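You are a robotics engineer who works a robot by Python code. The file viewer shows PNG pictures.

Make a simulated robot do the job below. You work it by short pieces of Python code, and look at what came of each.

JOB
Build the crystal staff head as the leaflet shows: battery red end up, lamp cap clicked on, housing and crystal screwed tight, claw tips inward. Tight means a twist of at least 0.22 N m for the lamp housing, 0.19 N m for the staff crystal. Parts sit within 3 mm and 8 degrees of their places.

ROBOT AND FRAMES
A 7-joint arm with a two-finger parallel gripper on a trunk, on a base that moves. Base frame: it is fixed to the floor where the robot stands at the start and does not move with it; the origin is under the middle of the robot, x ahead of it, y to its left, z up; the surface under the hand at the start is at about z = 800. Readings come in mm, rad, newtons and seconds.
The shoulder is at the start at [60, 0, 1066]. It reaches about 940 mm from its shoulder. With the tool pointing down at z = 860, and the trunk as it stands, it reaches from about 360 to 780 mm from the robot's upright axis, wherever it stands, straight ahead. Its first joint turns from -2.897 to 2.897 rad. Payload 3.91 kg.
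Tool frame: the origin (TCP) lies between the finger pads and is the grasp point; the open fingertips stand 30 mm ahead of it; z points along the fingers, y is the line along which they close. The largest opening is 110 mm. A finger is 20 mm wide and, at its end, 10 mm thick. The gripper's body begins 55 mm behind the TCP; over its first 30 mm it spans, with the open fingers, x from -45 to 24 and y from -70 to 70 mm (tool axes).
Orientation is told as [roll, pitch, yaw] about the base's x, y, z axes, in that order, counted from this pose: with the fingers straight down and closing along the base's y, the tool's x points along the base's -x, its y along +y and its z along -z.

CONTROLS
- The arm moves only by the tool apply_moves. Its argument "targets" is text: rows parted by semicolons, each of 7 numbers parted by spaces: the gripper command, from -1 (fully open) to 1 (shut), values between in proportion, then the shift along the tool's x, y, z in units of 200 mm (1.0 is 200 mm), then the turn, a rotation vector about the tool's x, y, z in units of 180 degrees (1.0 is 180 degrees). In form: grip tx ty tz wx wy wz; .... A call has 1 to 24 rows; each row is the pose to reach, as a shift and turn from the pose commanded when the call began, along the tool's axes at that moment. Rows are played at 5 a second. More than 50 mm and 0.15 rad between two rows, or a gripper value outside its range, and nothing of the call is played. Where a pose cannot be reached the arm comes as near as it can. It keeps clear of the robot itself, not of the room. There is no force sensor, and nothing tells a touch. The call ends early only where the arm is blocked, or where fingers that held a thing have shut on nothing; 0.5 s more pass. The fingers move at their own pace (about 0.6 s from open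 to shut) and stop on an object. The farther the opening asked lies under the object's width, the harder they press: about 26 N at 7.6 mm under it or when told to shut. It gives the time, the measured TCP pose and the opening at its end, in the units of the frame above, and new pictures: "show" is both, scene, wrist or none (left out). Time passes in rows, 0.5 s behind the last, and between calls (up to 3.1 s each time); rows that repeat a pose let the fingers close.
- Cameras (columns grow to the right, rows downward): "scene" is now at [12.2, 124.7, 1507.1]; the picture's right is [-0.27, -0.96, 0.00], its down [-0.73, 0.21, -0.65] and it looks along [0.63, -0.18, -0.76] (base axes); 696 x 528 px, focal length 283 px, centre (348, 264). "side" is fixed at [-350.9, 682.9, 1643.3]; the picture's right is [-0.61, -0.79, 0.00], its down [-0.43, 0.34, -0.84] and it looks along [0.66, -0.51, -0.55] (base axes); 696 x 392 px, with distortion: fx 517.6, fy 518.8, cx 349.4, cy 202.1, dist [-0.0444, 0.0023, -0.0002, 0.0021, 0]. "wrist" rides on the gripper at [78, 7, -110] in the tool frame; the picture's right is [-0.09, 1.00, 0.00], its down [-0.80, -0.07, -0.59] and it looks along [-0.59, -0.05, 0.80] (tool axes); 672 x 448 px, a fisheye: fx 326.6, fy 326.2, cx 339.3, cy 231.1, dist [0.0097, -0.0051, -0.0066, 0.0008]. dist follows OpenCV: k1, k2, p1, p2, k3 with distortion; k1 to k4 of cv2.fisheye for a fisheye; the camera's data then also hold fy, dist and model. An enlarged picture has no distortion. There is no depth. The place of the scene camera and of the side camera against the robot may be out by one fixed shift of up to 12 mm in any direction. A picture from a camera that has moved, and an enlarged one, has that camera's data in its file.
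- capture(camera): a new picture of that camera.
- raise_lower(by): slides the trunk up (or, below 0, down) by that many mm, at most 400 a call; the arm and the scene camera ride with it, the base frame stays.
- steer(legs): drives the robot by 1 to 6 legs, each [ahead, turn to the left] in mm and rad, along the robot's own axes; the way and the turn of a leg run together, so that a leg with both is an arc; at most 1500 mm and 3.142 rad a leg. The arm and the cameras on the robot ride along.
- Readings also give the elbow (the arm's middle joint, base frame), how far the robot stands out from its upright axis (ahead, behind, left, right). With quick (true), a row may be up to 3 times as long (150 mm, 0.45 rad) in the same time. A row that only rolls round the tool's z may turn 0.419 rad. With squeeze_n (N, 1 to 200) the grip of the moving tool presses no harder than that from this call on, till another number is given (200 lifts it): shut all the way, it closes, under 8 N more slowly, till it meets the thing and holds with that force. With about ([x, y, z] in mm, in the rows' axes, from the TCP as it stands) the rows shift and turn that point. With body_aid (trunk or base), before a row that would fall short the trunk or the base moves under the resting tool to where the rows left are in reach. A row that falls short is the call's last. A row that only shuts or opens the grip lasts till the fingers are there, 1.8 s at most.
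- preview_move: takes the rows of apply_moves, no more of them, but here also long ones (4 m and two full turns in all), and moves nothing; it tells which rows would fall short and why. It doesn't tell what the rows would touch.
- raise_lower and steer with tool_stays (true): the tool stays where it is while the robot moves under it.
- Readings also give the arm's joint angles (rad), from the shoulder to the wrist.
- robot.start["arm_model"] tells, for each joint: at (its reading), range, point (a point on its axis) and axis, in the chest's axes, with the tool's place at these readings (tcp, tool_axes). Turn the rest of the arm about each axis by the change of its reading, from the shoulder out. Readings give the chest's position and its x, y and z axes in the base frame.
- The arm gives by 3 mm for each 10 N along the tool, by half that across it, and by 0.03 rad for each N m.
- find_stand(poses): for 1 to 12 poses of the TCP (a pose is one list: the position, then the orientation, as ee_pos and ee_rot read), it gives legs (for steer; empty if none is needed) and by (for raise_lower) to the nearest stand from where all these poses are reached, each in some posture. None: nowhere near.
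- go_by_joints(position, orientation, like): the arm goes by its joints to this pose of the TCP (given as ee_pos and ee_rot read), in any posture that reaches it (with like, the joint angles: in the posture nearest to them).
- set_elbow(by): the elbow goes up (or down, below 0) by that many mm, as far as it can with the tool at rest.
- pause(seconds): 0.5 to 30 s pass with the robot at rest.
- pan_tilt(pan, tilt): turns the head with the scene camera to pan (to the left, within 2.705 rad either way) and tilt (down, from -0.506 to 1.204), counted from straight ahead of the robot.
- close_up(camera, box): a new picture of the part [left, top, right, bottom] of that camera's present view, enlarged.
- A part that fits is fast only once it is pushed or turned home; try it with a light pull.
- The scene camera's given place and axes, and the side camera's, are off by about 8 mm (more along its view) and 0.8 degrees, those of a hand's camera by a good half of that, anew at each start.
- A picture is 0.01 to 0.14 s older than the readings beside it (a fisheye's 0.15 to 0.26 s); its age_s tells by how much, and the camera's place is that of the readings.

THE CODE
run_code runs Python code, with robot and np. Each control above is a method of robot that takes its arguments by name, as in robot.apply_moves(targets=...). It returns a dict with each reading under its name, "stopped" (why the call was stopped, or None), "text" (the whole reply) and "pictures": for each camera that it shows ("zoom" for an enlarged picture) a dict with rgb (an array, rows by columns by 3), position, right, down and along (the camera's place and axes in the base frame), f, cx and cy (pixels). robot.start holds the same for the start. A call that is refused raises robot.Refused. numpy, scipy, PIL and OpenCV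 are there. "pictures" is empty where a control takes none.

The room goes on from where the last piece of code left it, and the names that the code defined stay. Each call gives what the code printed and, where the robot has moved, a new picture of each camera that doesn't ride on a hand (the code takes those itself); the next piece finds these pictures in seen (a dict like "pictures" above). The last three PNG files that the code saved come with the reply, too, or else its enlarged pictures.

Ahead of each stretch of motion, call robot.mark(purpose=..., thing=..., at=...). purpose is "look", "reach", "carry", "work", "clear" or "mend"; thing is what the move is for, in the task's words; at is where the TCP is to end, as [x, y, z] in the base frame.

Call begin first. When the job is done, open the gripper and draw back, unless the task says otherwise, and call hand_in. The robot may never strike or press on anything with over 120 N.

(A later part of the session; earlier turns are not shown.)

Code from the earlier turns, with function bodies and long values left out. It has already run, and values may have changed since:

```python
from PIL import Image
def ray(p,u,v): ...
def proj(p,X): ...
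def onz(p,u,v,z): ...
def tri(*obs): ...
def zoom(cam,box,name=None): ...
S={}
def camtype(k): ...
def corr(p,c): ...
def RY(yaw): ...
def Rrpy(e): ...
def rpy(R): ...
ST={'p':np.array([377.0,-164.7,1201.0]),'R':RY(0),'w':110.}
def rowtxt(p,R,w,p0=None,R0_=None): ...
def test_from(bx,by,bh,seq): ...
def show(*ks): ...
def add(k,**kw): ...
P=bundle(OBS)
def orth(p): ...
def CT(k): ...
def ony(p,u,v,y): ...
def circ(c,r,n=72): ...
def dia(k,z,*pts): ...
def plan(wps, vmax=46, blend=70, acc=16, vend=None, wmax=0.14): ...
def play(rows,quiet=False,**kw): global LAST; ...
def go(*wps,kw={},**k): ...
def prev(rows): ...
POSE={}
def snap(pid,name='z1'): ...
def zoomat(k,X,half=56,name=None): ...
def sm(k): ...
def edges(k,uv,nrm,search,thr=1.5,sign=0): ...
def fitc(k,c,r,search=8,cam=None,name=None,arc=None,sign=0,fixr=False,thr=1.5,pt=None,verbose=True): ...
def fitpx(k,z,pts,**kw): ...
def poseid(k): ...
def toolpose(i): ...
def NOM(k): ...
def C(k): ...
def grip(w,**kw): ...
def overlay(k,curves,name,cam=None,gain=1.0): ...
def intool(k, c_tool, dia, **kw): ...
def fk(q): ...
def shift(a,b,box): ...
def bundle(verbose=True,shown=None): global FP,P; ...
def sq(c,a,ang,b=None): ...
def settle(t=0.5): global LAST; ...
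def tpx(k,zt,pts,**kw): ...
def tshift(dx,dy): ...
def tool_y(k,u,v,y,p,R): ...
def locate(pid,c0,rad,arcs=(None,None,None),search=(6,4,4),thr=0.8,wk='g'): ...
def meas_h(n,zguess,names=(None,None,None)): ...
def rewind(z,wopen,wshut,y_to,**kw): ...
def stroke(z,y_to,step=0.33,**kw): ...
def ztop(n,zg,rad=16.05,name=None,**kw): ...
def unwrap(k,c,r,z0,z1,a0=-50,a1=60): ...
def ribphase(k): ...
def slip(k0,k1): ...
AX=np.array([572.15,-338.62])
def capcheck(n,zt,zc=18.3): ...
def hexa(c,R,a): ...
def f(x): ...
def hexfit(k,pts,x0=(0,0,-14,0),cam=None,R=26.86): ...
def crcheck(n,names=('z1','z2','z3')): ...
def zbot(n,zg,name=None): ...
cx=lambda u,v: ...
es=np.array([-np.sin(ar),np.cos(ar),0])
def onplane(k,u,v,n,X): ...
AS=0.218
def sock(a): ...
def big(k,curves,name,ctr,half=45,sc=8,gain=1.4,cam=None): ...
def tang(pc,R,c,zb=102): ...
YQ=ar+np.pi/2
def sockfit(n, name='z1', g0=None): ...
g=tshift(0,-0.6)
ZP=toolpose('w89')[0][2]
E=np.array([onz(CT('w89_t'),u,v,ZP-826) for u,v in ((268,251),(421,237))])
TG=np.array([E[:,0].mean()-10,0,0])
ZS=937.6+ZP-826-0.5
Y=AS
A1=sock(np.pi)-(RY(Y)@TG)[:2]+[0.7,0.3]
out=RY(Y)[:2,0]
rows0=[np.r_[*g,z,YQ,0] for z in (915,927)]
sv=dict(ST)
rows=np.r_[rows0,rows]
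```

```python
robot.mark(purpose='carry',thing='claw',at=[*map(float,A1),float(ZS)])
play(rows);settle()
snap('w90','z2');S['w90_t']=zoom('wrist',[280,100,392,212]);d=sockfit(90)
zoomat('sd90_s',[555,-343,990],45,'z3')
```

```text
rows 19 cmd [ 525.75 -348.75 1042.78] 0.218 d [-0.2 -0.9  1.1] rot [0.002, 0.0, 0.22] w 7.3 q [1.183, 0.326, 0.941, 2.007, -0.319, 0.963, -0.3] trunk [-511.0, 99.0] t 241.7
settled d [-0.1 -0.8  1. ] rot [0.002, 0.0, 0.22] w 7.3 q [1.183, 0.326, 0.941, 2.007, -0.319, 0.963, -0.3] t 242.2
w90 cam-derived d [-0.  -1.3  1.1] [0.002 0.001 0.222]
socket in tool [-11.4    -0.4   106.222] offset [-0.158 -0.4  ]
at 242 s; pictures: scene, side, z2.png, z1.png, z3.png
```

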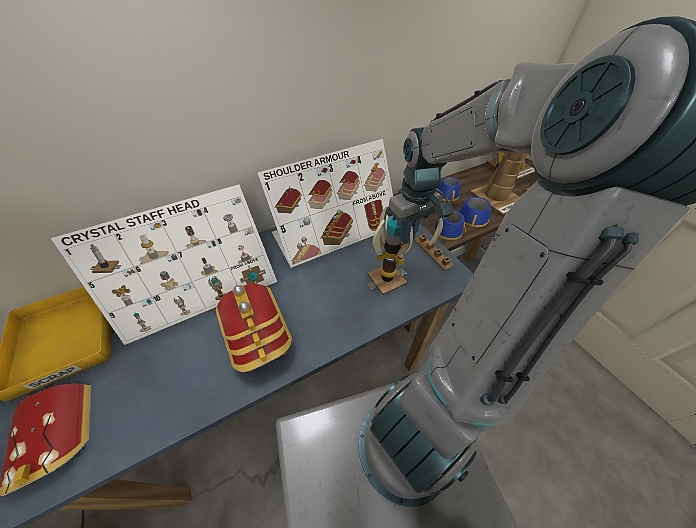

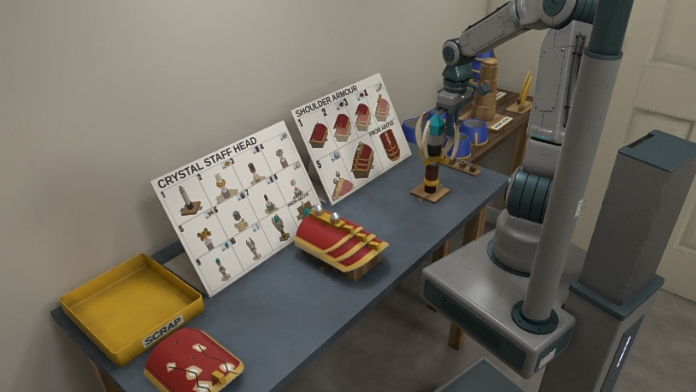

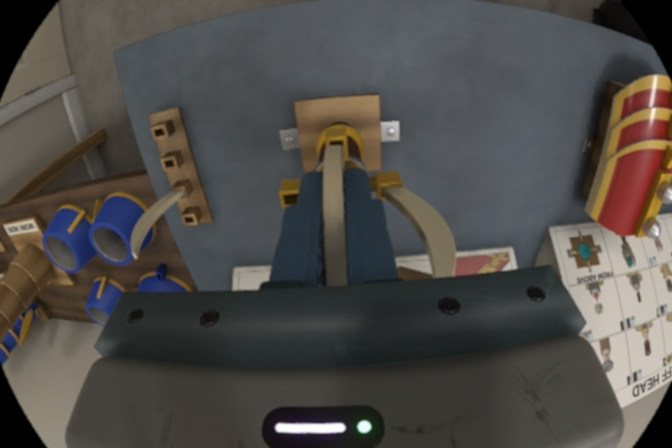

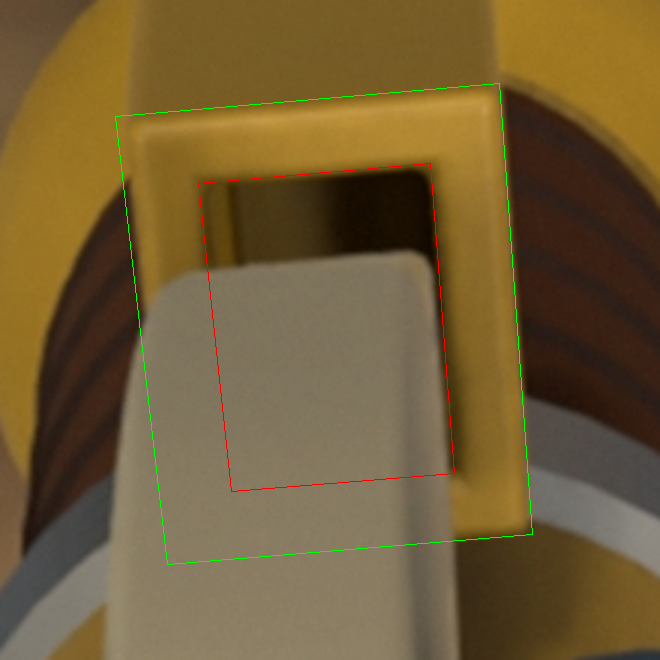

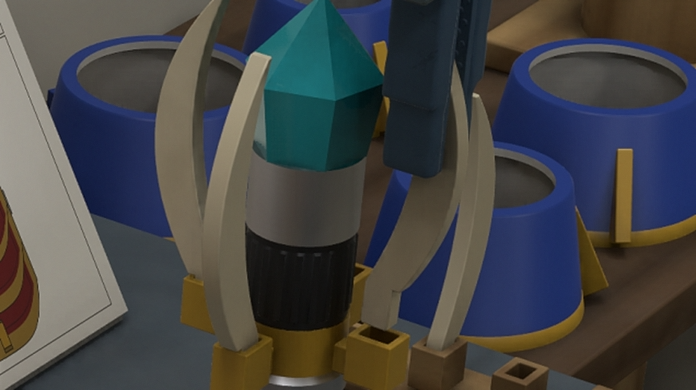

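```python
A1=tshift(*(0.75*d))
play([np.r_[*A1,ZS+h,Y,0] for h in (19.5,17.5)]);settle()
snap('w91',None);S['w91_t']=zoom('wrist',[280,100,392,212]);d=sockfit(91)
zoomat('sd91_s',[540,-346,950],30,'z3')
```

```text
rows 2 cmd [ 525.93 -349.02 1038.28] 0.218 d [ 0.2 -0.2  0.8] rot [0.004, 0.002, 0.22] w 7.3 q [1.176, 0.333, 0.935, 2.012, -0.326, 0.955, -0.295] trunk [-511.0, 99.0] t 242.9
settled d [ 0.2 -0.2  0.8] rot [0.004, 0.0, 0.22] w 7.3 q [1.178, 0.333, 0.935, 2.012, -0.326, 0.955, -0.295] t 243.4
w91 cam-derived d [-1.2 -0.9  1.5] [0.002 0.003 0.221]
socket in tool [-11.1    -0.4   101.833] offset [ 0.142 -0.4  ]
at 243 s; pictures: scene, side, z1.png, z3.png
```

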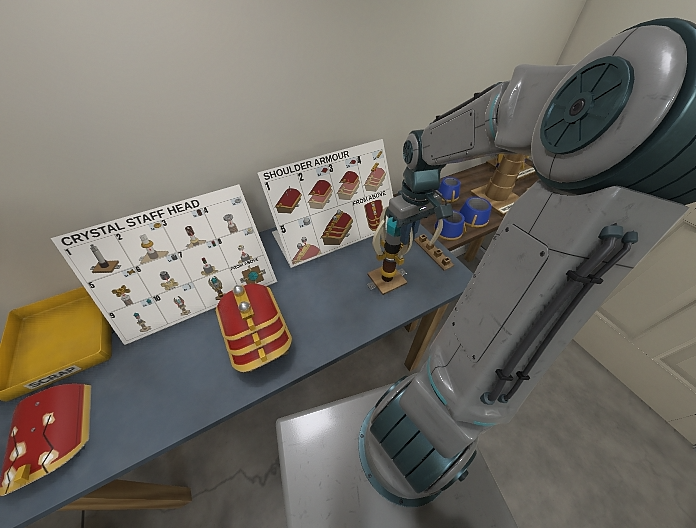

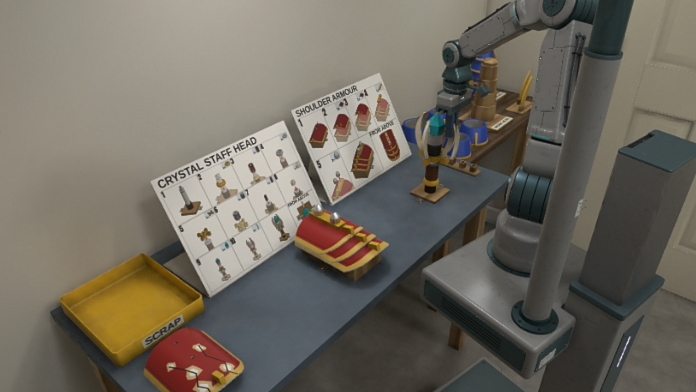

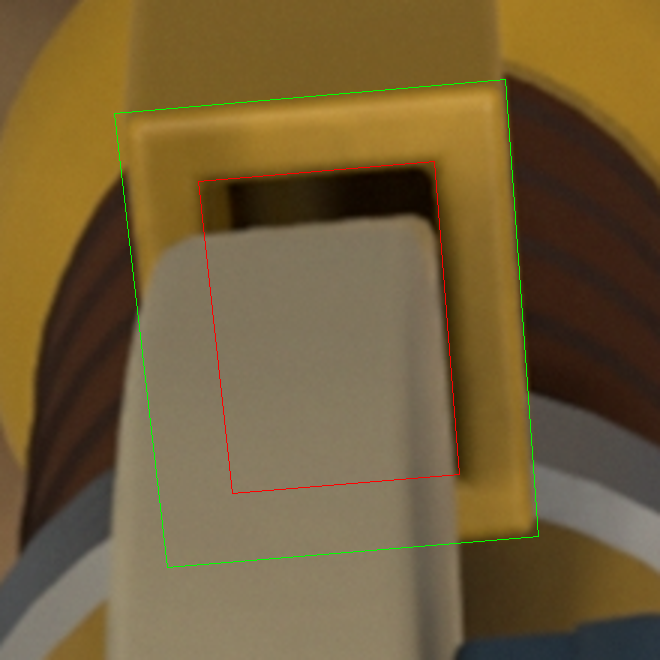

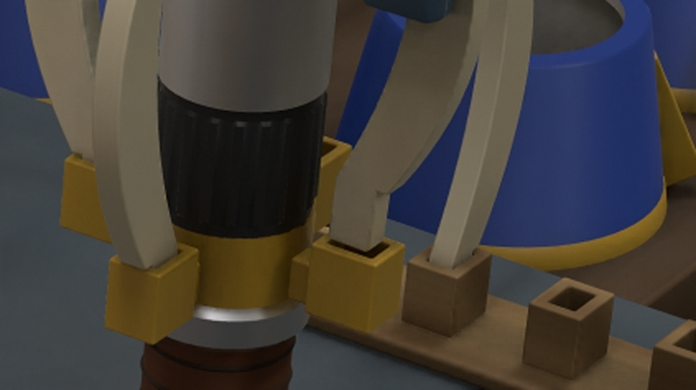

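```python
A1=tshift(*(0.8*d))
play([np.r_[*A1,ZS+h,Y,0] for h in (16.5,15,13.2,11.2)])
snap('w92',None);S['w92_t']=zoom('wrist',[280,100,392,212],'z1')
zoomat('sd92_s',[540,-346,950],30,'z3')
```

```text
rows 4 cmd [ 525.89 -349.36 1031.98] 0.218 d [-1.1 -1.3  1.7] rot [0.003, 0.005, 0.22] w 7.3 q [1.168, 0.346, 0.925, 2.018, -0.339, 0.942, -0.284] trunk [-511.0, 99.0] t 244.5
w92 cam-derived d [-0.7 -1.8  1.3] [0.004 0.003 0.221]
at 245 s; pictures: scene, side, z1.png, z3.png
```

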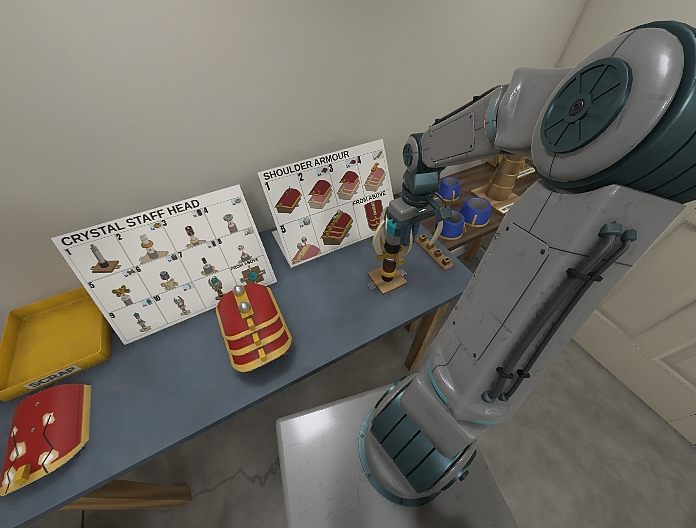

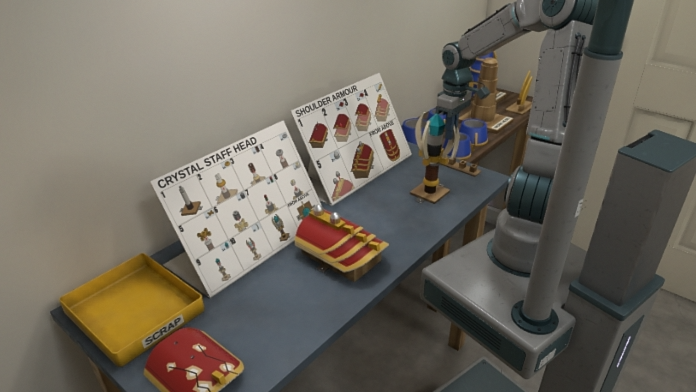

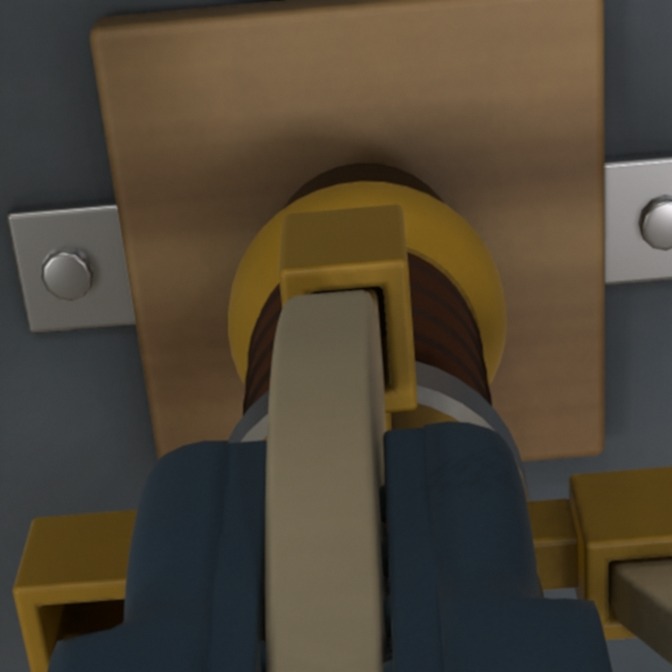

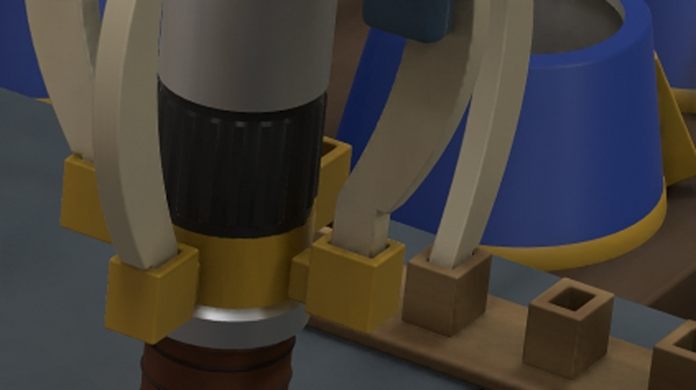

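```python
A1=A1+[0.6,0.6]
robot.mark(purpose='work',thing='claw',at=[*map(float,A1),float(ZS)])
play([np.r_[*A1,ZS+h,Y,0] for h in (8.5,4.5,1,-1.5,-4.3)])
snap('w93',None);S['w93_t']=zoom('wrist',[280,100,392,212],'z1')
zoomat('sd93_s',[540,-346,950],30,'z3')
```

```text
rows 5 cmd [ 526.49 -348.76 1016.48] 0.218 d [-1.1 -1.5  5.2] rot [0.001, 0.006, 0.222] w 7.3 q [1.141, 0.368, 0.904, 2.03, -0.367, 0.918, -0.26] trunk [-511.0, 99.0] t 245.7
w93 cam-derived d [-2.1 -0.9  5.6] [0.002 0.006 0.223]
at 246 s; pictures: scene, side, z1.png, z3.png
```

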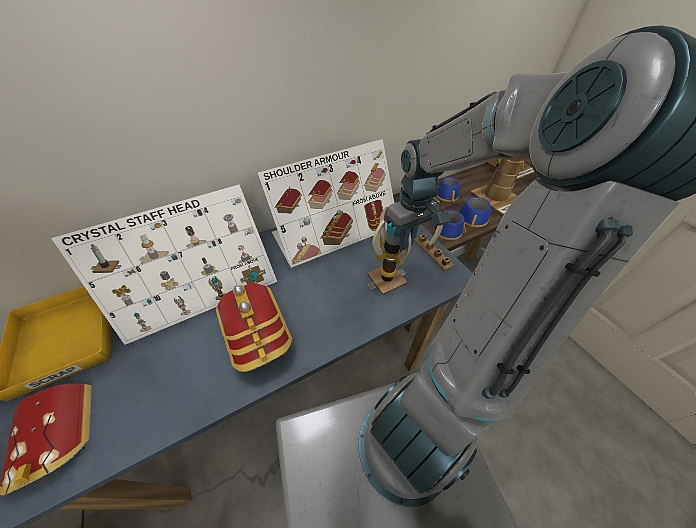

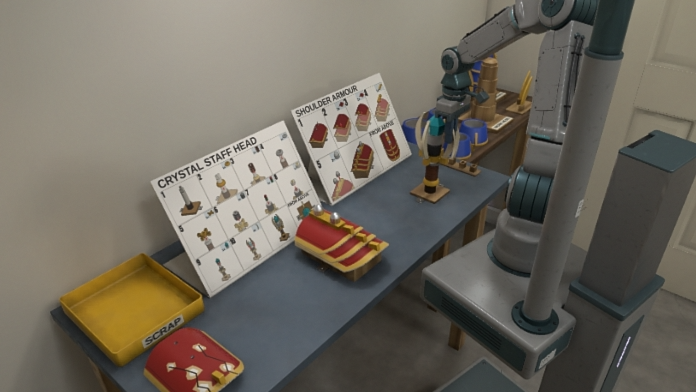

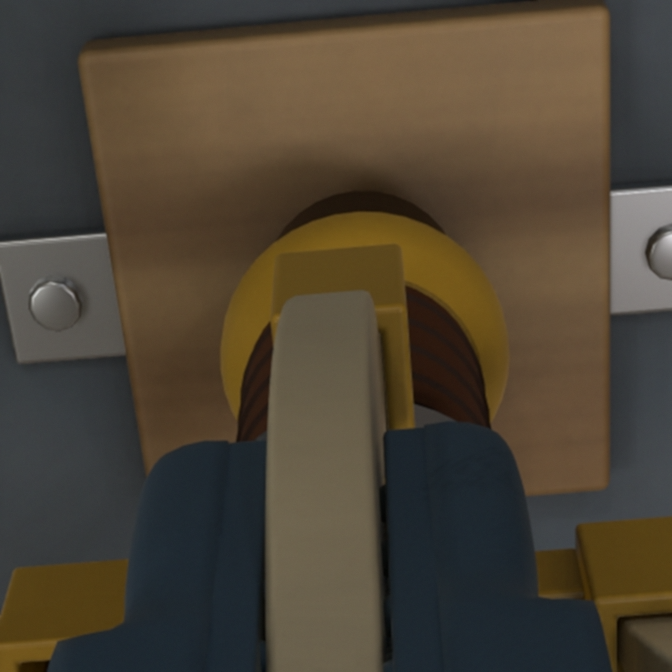

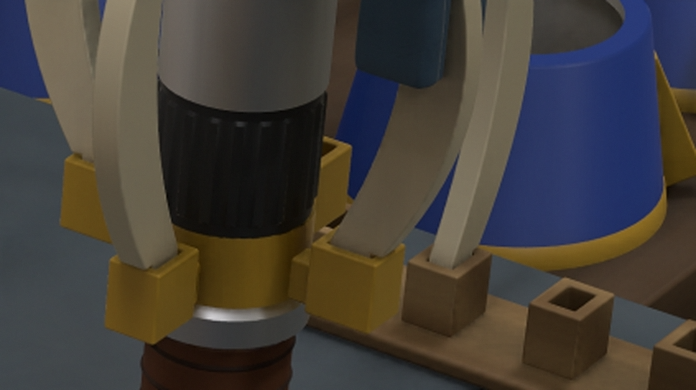

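```python
robot.mark(purpose='clear',thing='claw',at=[*map(float,A1),1130.0])
play([np.r_[*A1,ZS,Y,22]])
g=(P['tip1']-10.5*es)[:2]+[1.3,0.7]
rows=plan([((*A1,1132),Y,22),((*(g+[-8,22]),1105),YQ-0.3,24),((*g,1015),YQ,24),((*g,916),YQ,22)],blend=30,vend=6)
print(g,len(rows));print(np.c_[rows,np.linalg.norm(rows[:,:2]-AX,axis=1)].round(2));prev(rows[:24])
```

```text
rows 1 cmd [ 526.49 -348.76 1020.78] 0.218 d [ 0.1 -0.1  0.3] rot [-0.002, -0.002, 0.222] w 21.8 q [1.147, 0.36, 0.906, 2.04, -0.361, 0.902, -0.264] trunk [-511.0, 99.0] t 246.5
[ 657.927 -535.4  ] 20
[[ 526.49 -348.76 1036.43    0.22   22.     46.77]
 [ 526.49 -348.76 1067.71    0.22   22.     46.77]
 [ 527.19 -349.7  1112.58    0.23   22.01   46.3 ]
 [ 539.93 -366.69 1128.52    0.36   22.22   42.73]
 [ 553.18 -384.36 1126.16    0.49   22.43   49.52]
 [ 566.43 -402.03 1123.26    0.63   22.65   63.66]
 [ 579.67 -419.7  1120.37    0.77   22.86   81.42]
 [ 592.92 -437.36 1117.47    0.9    23.08  100.9 ]
 [ 606.17 -455.03 1114.57    1.04   23.29  121.28]
 [ 619.41 -472.7  1111.67    1.18   23.51  142.17]
 [ 632.66 -490.37 1108.75    1.31   23.72  163.36]
 [ 644.64 -507.03 1100.83    1.45   23.91  183.35]
 [ 652.46 -520.39 1076.38    1.59   24.    198.72]
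 [ 655.8  -529.54 1038.69    1.71   23.99  208.44]
 [ 657.67 -534.68 1003.96    1.78   23.72  213.9 ]
 [ 657.93 -535.4   974.65    1.79   23.18  214.66]
 [ 657.93 -535.4   951.19    1.79   22.71  214.66]
 [ 657.93 -535.4   933.6     1.79   22.36  214.66]
 [ 657.93 -535.4   921.87    1.79   22.12  214.66]
 [ 657.93 -535.4   916.      1.79   22.    214.66]]
20 every row is in reach
at 247 s; pictures: scene, side
```

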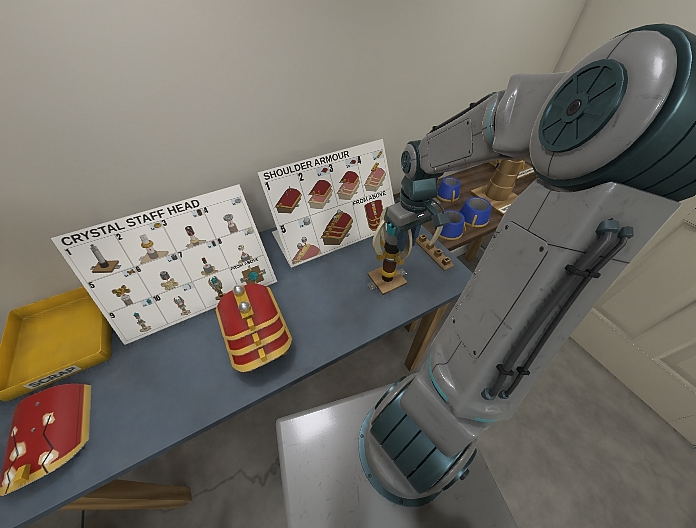

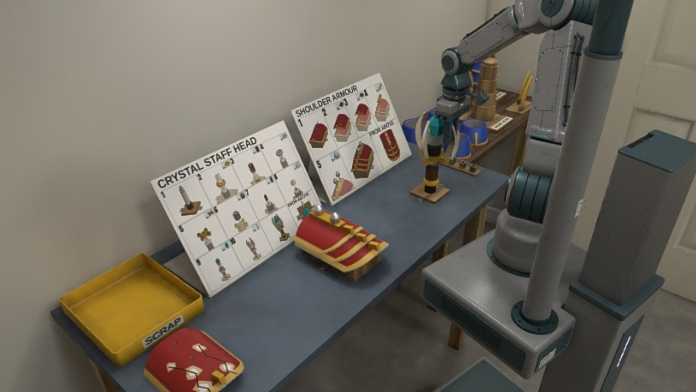

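```python
robot.mark(purpose='reach',thing='claw',at=[*map(float,g),910.0])
play(rows);settle()
snap('w94',None);S['w94_g']=zoom('wrist',[250,110,430,290],'z1')
zoomat('sd94_s',[571,-339,990],45,'z3')
Image.fromarray(S['w88_g']['rgb']).save('z2.png')
```

```text
rows 20 cmd [ 657.93 -535.4   916.  ] 1.793 d [0.8 1.6 0.5] rot [-0.002, 0.002, 1.795] w 21.8 q [1.089, 1.086, 0.977, 1.309, -0.904, 1.203, -1.852] trunk [-511.0, 99.0] t 250.9
settled d [0.8 1.6 0.9] rot [-0.004, 0.002, 1.795] w 21.8 q [1.089, 1.084, 0.977, 1.309, -0.902, 1.203, -1.852] t 251.4
w94 cam-derived d [0.9 0.1 0.7] [-0.003  0.003  1.797]
at 251 s; pictures: scene, side, z1.png, z3.png, z2.png
```

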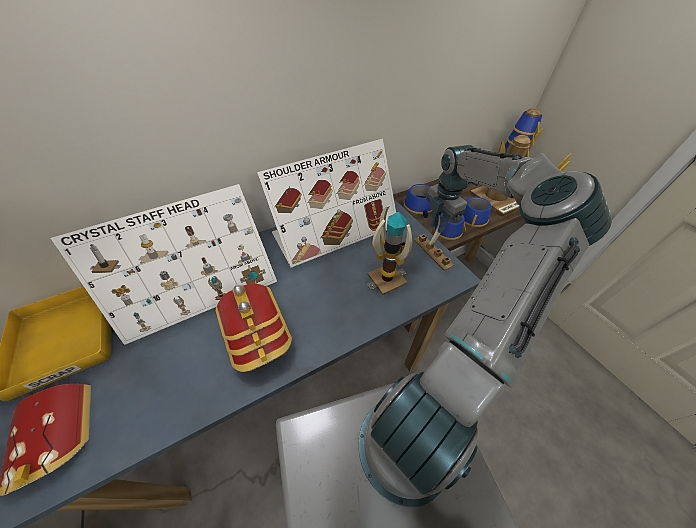

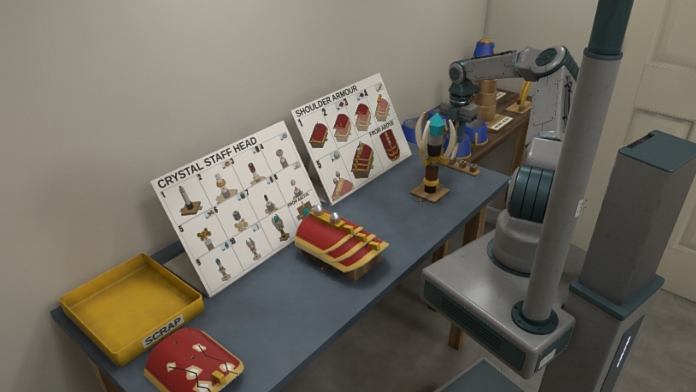

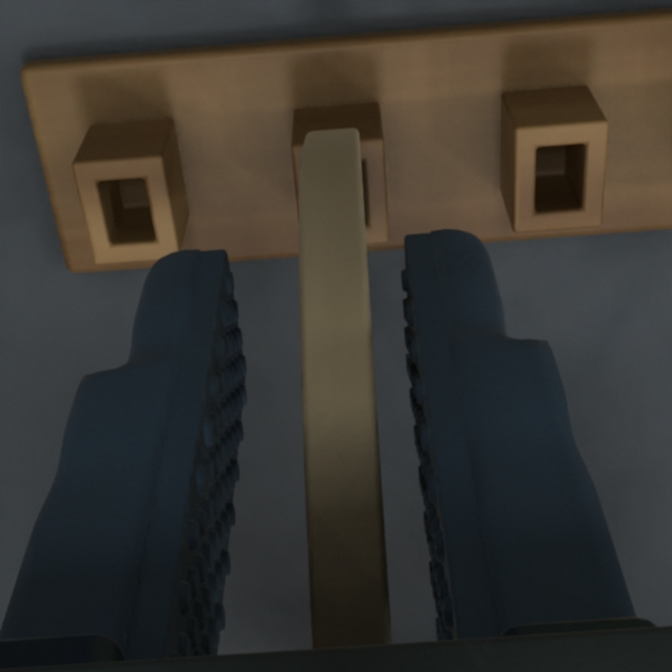

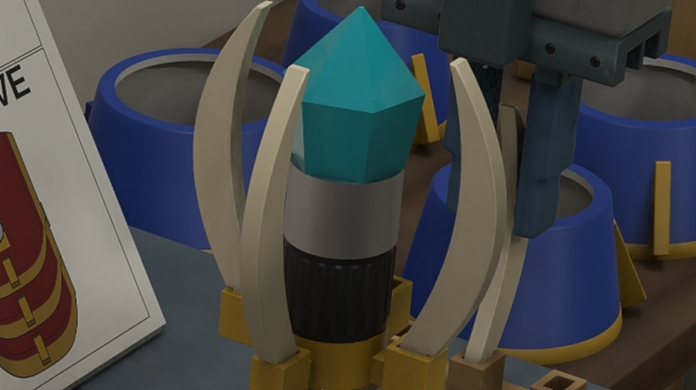

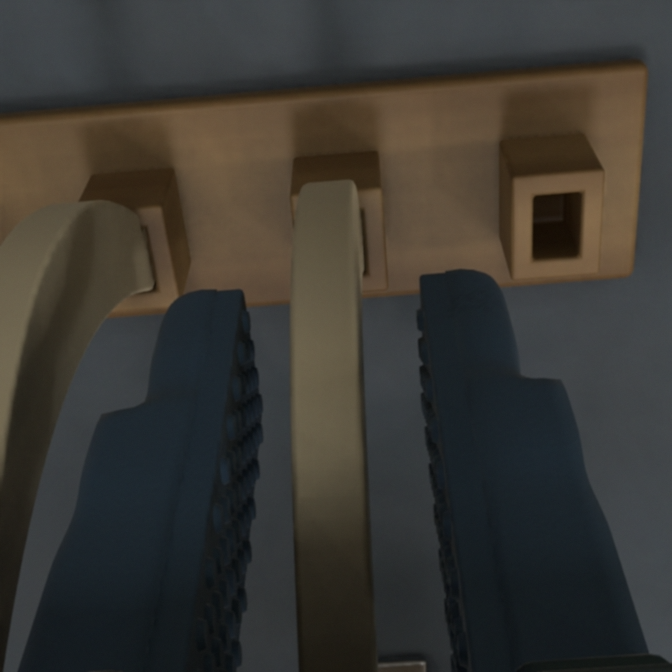

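```python
g=tshift(0,1.6)
play([np.r_[*g,z,YQ,w] for z,w in ((912,17),(910,14),(910,0))]);settle()
snap('w95',None);S['w95_t']=zoom('wrist',[280,110,392,222],'z1');ZP=toolpose('w95')[0][2];print(ZP)
```

```text
rows 3 cmd [ 656.37 -535.75  910.  ] 1.793 d [-0.1 -1.1  1.9] rot [-0.004, 0.002, 1.795] w 7.5 q [1.096, 1.089, 0.972, 1.318, -0.906, 1.19, -1.854] trunk [-511.0, 99.0] t 252.5
settled d [-0.1 -1.1  1.9] rot [-0.004, 0.002, 1.795] w 7.5 q [1.096, 1.089, 0.972, 1.318, -0.906, 1.19, -1.854] t 253.0
w95 cam-derived d [0.1 0.2 0.7] [-0.004  0.002  1.795]
911.2870931523855
at 253 s; pictures: scene, side, z1.png
```

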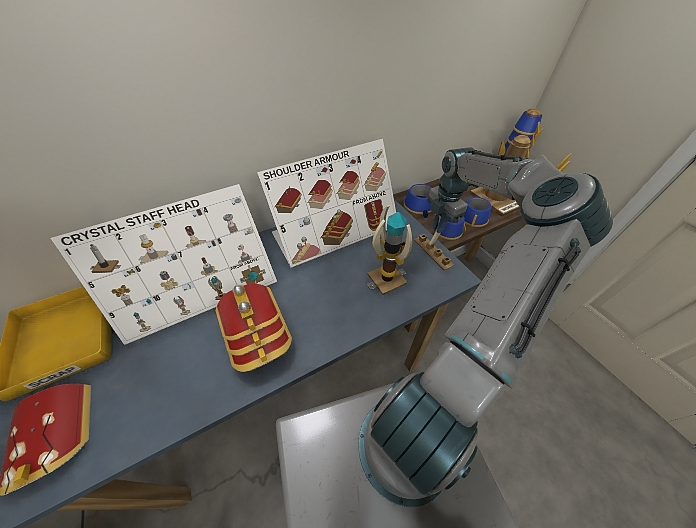

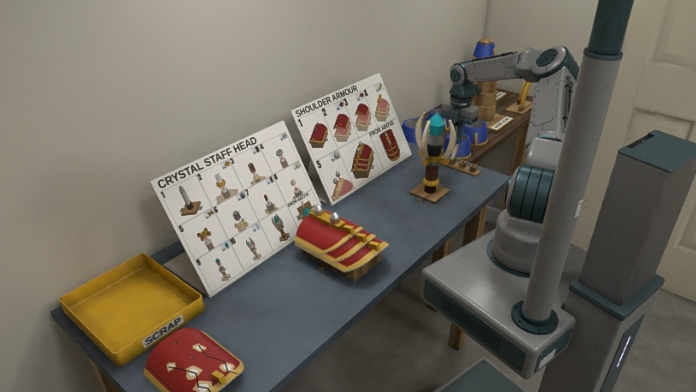

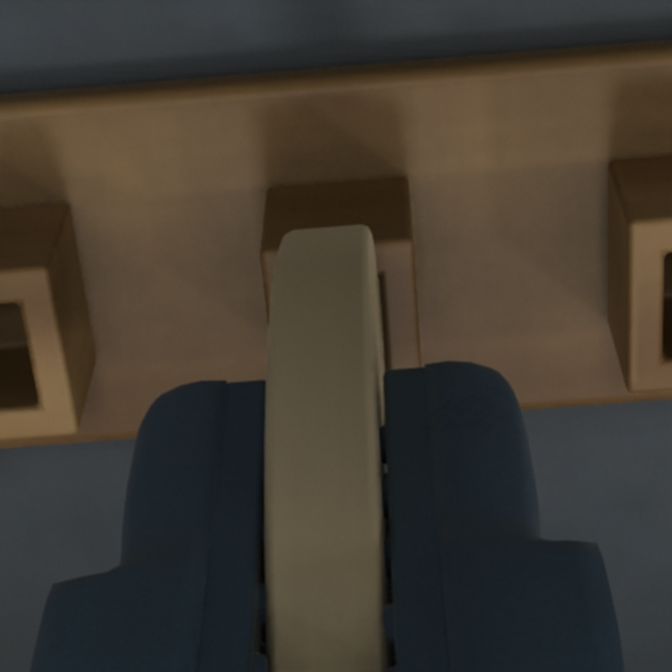

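```python
E=np.array([onz(CT('w95_t'),u,v,ZP-826) for u,v in ((262,251),(412,238))]);print(E)
TG=np.array([E[:,0].mean()-10,0,0]);ZS=937.6+ZP-826-0.5;Y=AS+np.pi/2
A1=sock(-np.pi/2)-(RY(Y)@TG)[:2]+[0.7,0.3]
out=RY(Y)[:2,0]
print(TG,ZS,A1,out)
rows0=[np.r_[*g,z,YQ,0] for z in (915,927)]
sv=dict(ST);ST.update(p=np.r_[g,927.])
rows=plan([((*g,975),YQ,0),((*(A1+60*out+[15,0]),1062),Y,0),((*(A1+10*out),1062),Y,0),((*A1,ZS+21),Y,0)],blend=35,vend=6)
ST.update(sv)
rows=np.r_[rows0,rows]
print(np.c_[rows,np.linalg.norm(rows[:,:2]-AX,axis=1)].round(2))
assert np.all((rows[:,2]>1042)|(np.linalg.norm(rows[:,:2]-AX,axis=1)>100))
robot.mark(purpose='carry',thing='claw',at=[*map(float,A1),float(ZS)])
play(rows);settle()
snap('w96','z2');S['w96_t']=zoom('wrist',[280,100,392,212]);d=sockfit(96)
zoomat('sc96_s',[575,-360,980],36,'z3')
```

```text
[[-1.888 -8.329 85.287]
 [-1.847  7.966 85.287]]
[-11.868   0.      0.   ] 1022.3870931523857 [ 583.419 -386.031] [ 0.216 -0.976]
[[ 656.37 -535.75  915.      1.79    0.    214.37]
 [ 656.37 -535.75  927.      1.79    0.    214.37]
 [ 656.37 -535.75  942.21    1.79    0.    214.37]
 [ 654.1  -531.16  971.81    1.79    0.    209.25]
 [ 641.3  -505.21 1004.15    1.79    0.    180.37]
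 [ 627.88 -478.01 1030.11    1.79    0.    150.12]
 [ 615.86 -453.82 1051.03    1.79    0.    123.21]
 [ 603.74 -430.21 1061.03    1.79    0.     96.88]
 [ 593.2  -410.05 1061.51    1.79    0.     74.47]
 [ 586.07 -395.25 1057.21    1.79    0.     58.32]
 [ 584.   -388.67 1048.41    1.79    0.     51.43]
 [ 583.42 -386.03 1043.39    1.79    0.     48.73]]
rows 12 cmd [ 583.42 -386.03 1043.39] 1.789 d [ 0.9 -1.4  1.9] rot [0.001, 0.0, 1.793] w 7.5 q [1.253, 0.681, 1.211, 1.773, -0.688, 1.19, -1.627] trunk [-511.0, 99.0] t 255.9
settled d [ 1.  -1.2  1.6] rot [0.001, -0.002, 1.793] w 7.5 q [1.251, 0.681, 1.211, 1.773, -0.688, 1.19, -1.627] t 256.4
w96 cam-derived d [ 0.  -0.4  1.1] [0.002 0.    1.796]
socket in tool [-11.9     1.    107.143] offset [-0.032  1.   ]
at 256 s; pictures: scene, side, z2.png, z1.png, z3.png
```

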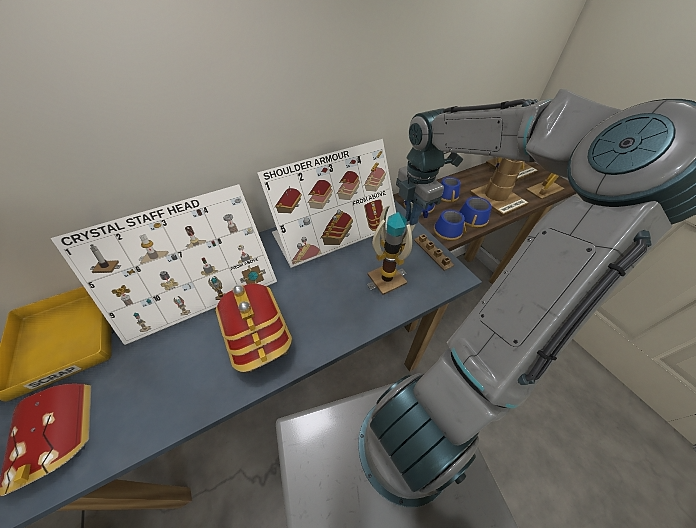

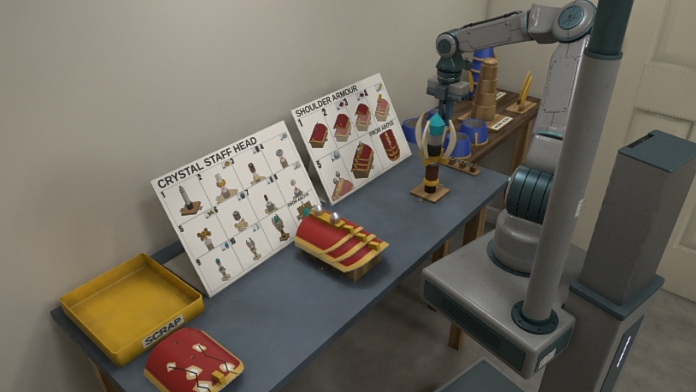

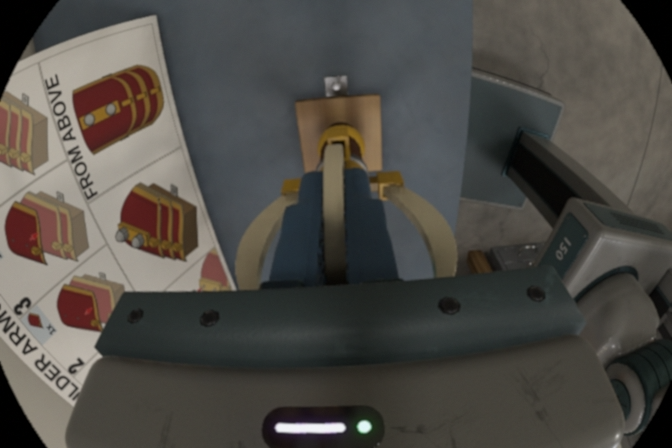

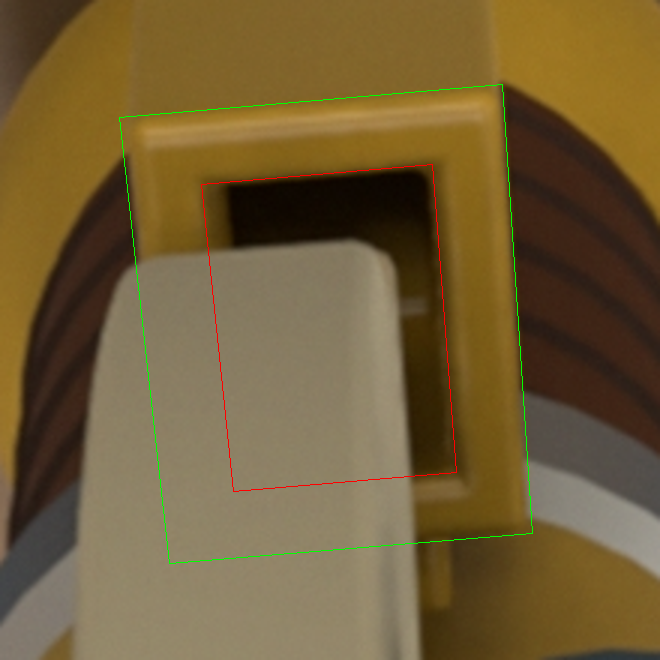

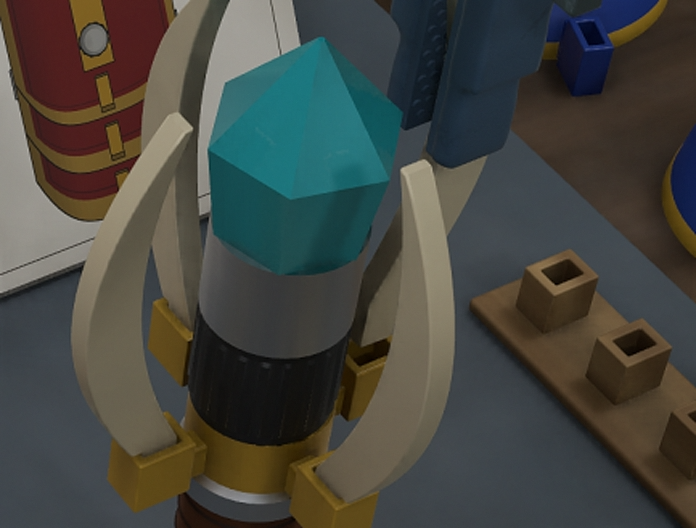

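```python
A1=tshift(*(0.75*d+[-0.4,0]))
play([np.r_[*A1,ZS+h,Y,0] for h in (19,17.2)]);settle()
snap('w97',None);S['w97_t']=zoom('wrist',[280,100,392,212]);d=sockfit(97)
zoomat('sc97_s',[578,-370,950],24,'z3')
```

```text
rows 2 cmd [ 582.6  -385.78 1039.59] 1.789 d [-1.4  0.5  1.7] rot [0.001, -0.002, 1.793] w 7.5 q [1.255, 0.681, 1.21, 1.785, -0.691, 1.18, -1.621] trunk [-511.0, 99.0] t 257.2
settled d [-1.5  0.2  1.5] rot [0.001, -0.002, 1.793] w 7.5 q [1.257, 0.681, 1.21, 1.787, -0.691, 1.178, -1.623] t 257.7
w97 cam-derived d [-2.2  0.6  0.3] [ 0.001 -0.001  1.795]
socket in tool [-11.3    -1.    102.895] offset [ 0.568 -1.   ]
at 258 s; pictures: scene, side, z1.png, z3.png
```

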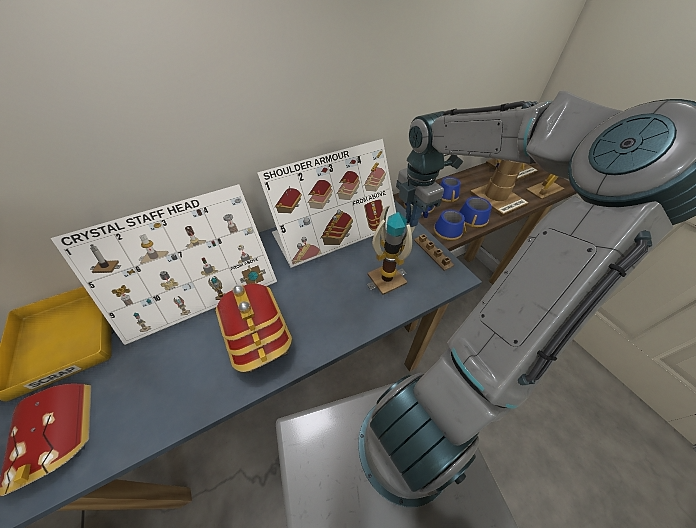

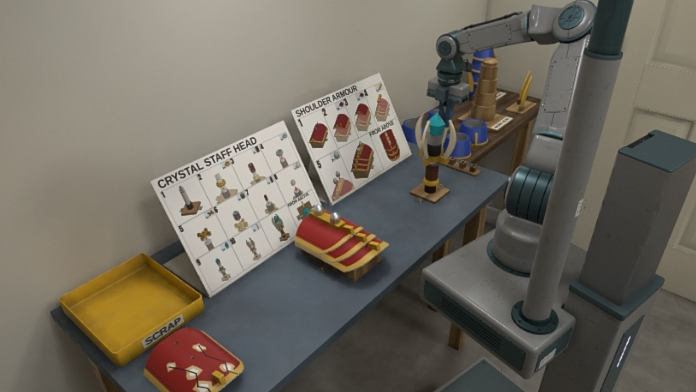

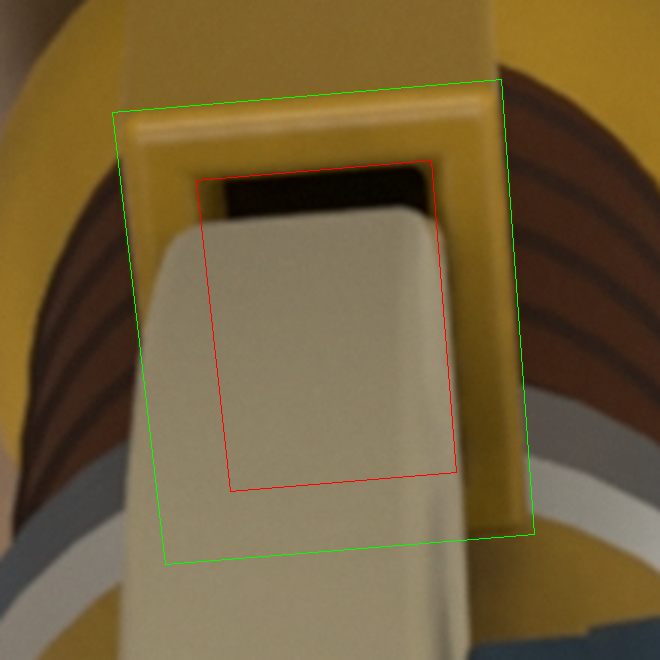

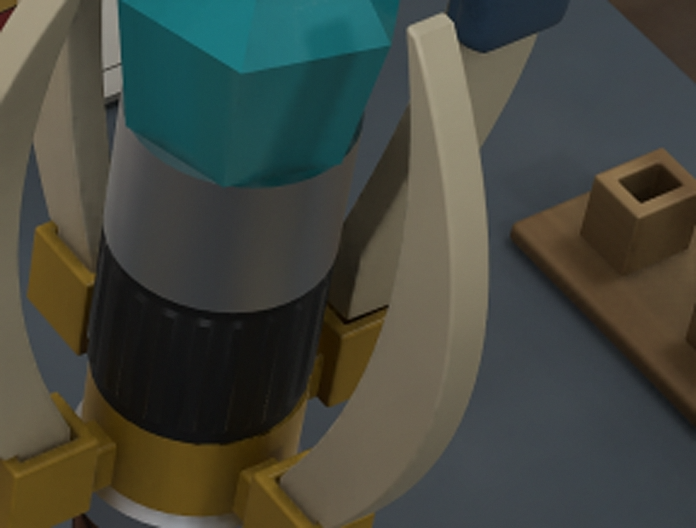

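```python
A1=tshift(*(0.5*d))
play([np.r_[*A1,ZS+h,Y,0] for h in (16.5,15,13.2,11.2)])
snap('w98',None);S['w98_t']=zoom('wrist',[280,100,392,212],'z1')
zoomat('sc98_s',[578,-370,950],24,'z3')
```

```text
rows 4 cmd [ 583.14 -385.95 1033.59] 1.789 d [ 0.8 -0.7  0.2] rot [0.001, -0.002, 1.794] w 7.5 q [1.248, 0.689, 1.197, 1.789, -0.7, 1.168, -1.618] trunk [-511.0, 99.0] t 258.7
w98 cam-derived d [-0.  -0.8  0.7] [ 0.001 -0.     1.795]
at 259 s; pictures: scene, side, z1.png, z3.png
```

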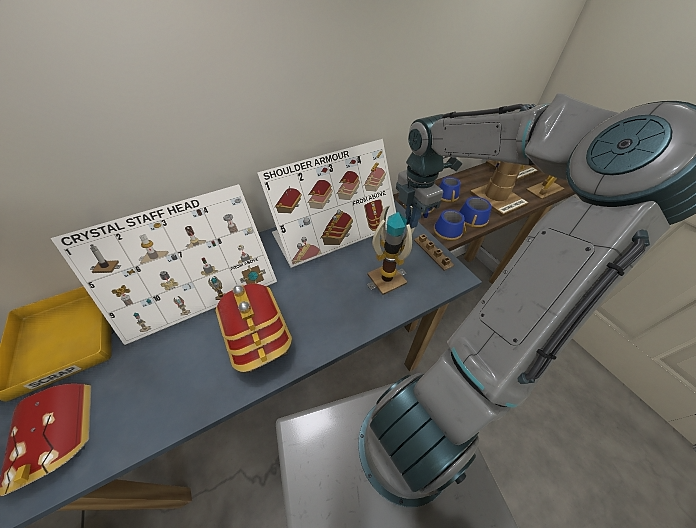

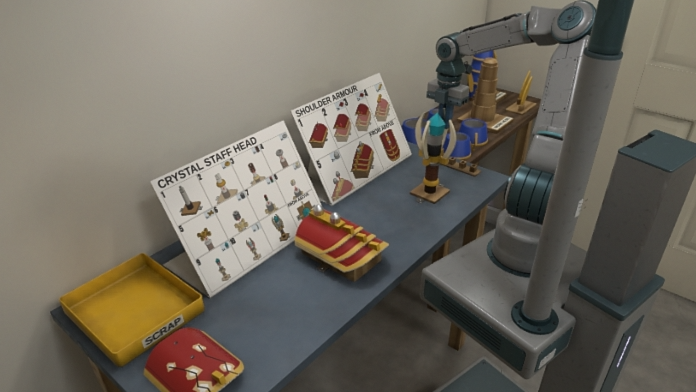

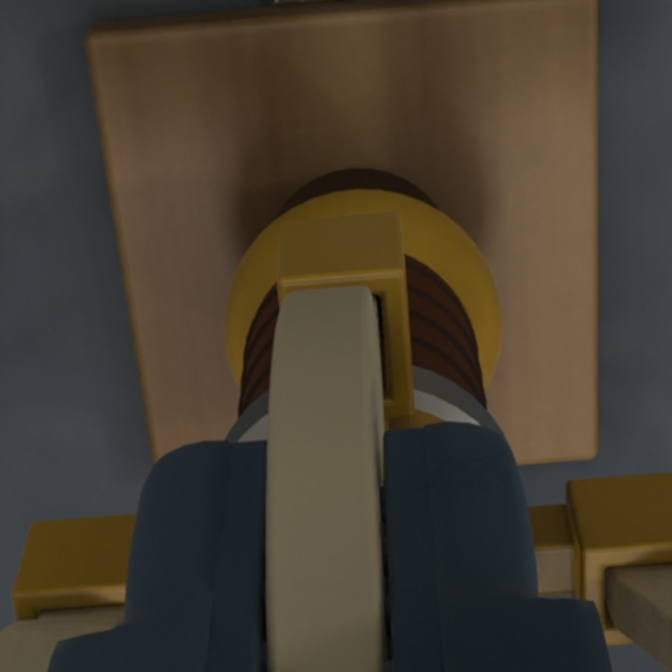

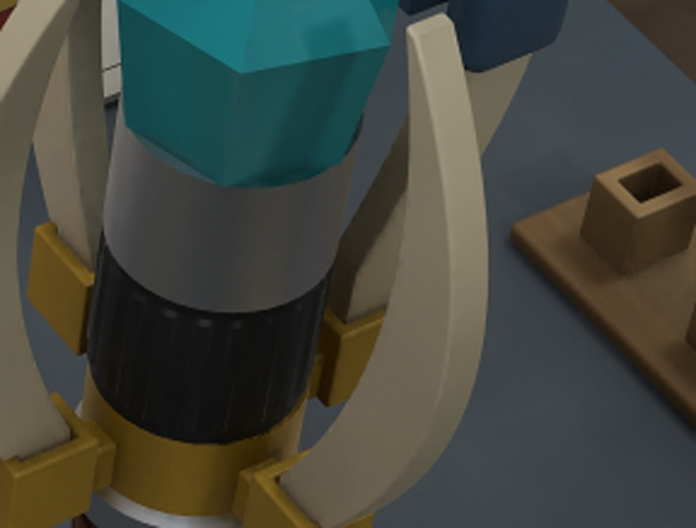

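```python
robot.mark(purpose='work',thing='claw',at=[*map(float,A1),float(ZS)])
play([np.r_[*A1,ZS+h,Y,0] for h in (8.5,4.5,1,-1.5,-4.3)])
snap('w99',None);S['w99_t']=zoom('wrist',[280,100,392,212],'z1')
zoomat('sc99_s',[578,-370,950],24,'z3')
```

```text
rows 5 cmd [ 583.14 -385.95 1018.09] 1.789 d [-0.7 -0.7  5. ] rot [-0.002, 0.001, 1.784] w 7.5 q [1.241, 0.7, 1.178, 1.806, -0.714, 1.138, -1.6] trunk [-511.0, 99.0] t 259.9
w99 cam-derived d [-1.9 -1.4  4.4] [-0.003  0.     1.786]
at 260 s; pictures: scene, side, z1.png, z3.png
```

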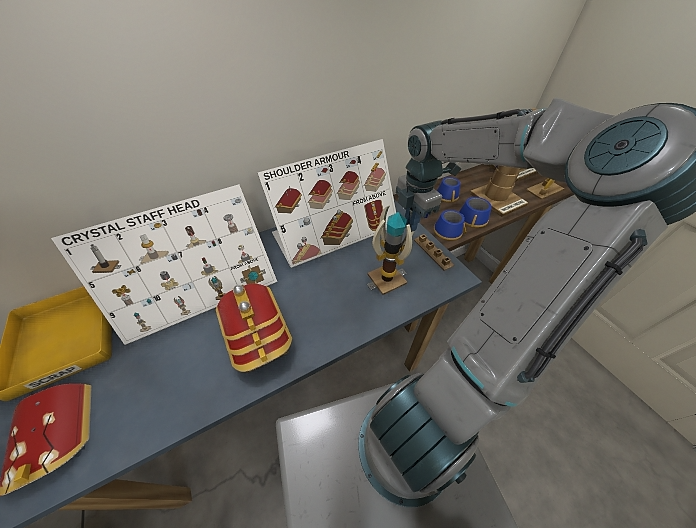

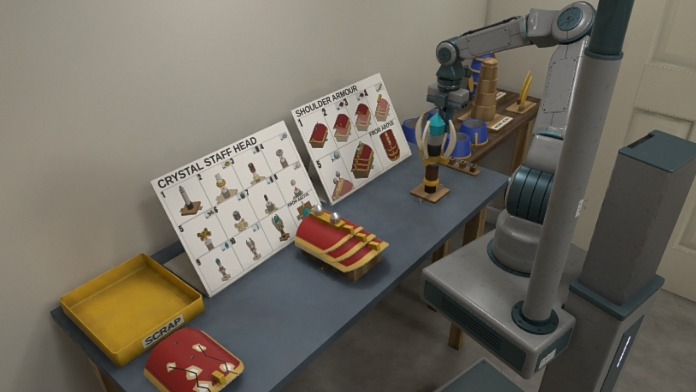

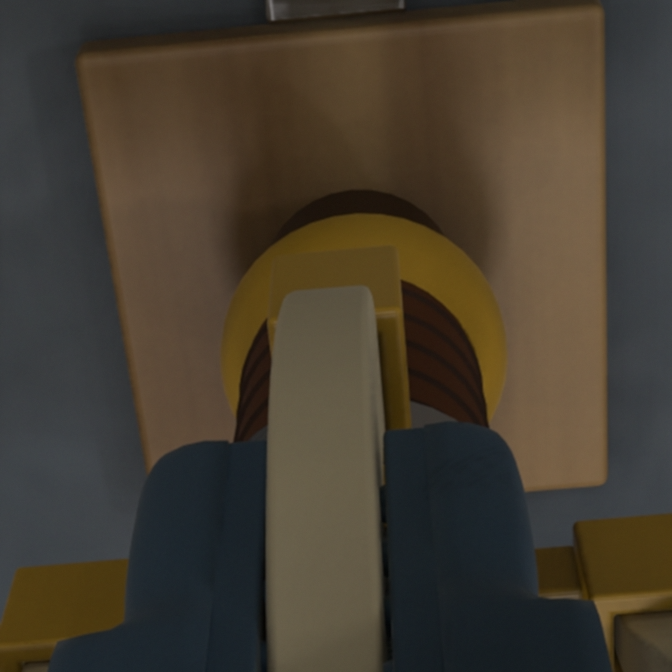

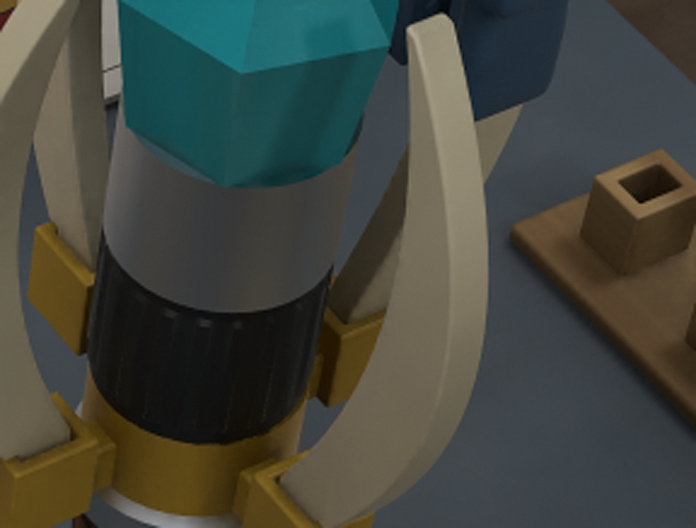

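```python
robot.mark(purpose='clear',thing='claw',at=[*map(float,A1),1210.0])
play([np.r_[*A1,ZS,Y,22]])
rows=plan([((*A1,1115),Y,22),((*A1,1210),Y,100)],blend=5)
print(rows.round(1));prev(rows)
play(rows)
snap('w100',None);zoomat('w100_s',[572,-339,1010],80,'z1')
zoomat('sd100_s',[571,-339,945],90,'z2')
zoomat('sc100_s',[571,-339,950],62,'z3')
```

```text
rows 1 cmd [ 583.14 -385.95 1022.39] 1.789 d [ 0.2 -1.9 -1.2] rot [-0.002, 0.0, 1.784] w 21.5 q [1.241, 0.698, 1.178, 1.81, -0.712, 1.136, -1.6] trunk [-511.0, 99.0] t 260.7
[[ 583.1 -385.9 1038.4    1.8   22. ]
 [ 583.1 -385.9 1070.3    1.8   22. ]
 [ 583.1 -385.9 1116.2    1.8   23.6]
 [ 583.1 -385.9 1162.1    1.8   60.7]
 [ 583.1 -385.9 1194.     1.8   86.9]
 [ 583.1 -385.9 1210.     1.8  100. ]]
6 every row is in reach
rows 6 cmd [ 583.14 -385.95 1210.  ] 1.789 d [-0.7 -2.6  0.3] rot [-0.003, 0.003, 1.786] w 100.2 q [1.278, 0.541, 1.328, 1.447, -0.524, 1.55, -1.763] trunk [-511.0, 99.0] t 262.5
w100 cam-derived d [ 0.2 -2.8 -1.3] [-0.004  0.003  1.786]
at 262 s; pictures: scene, side, z1.png, z2.png, z3.png
```

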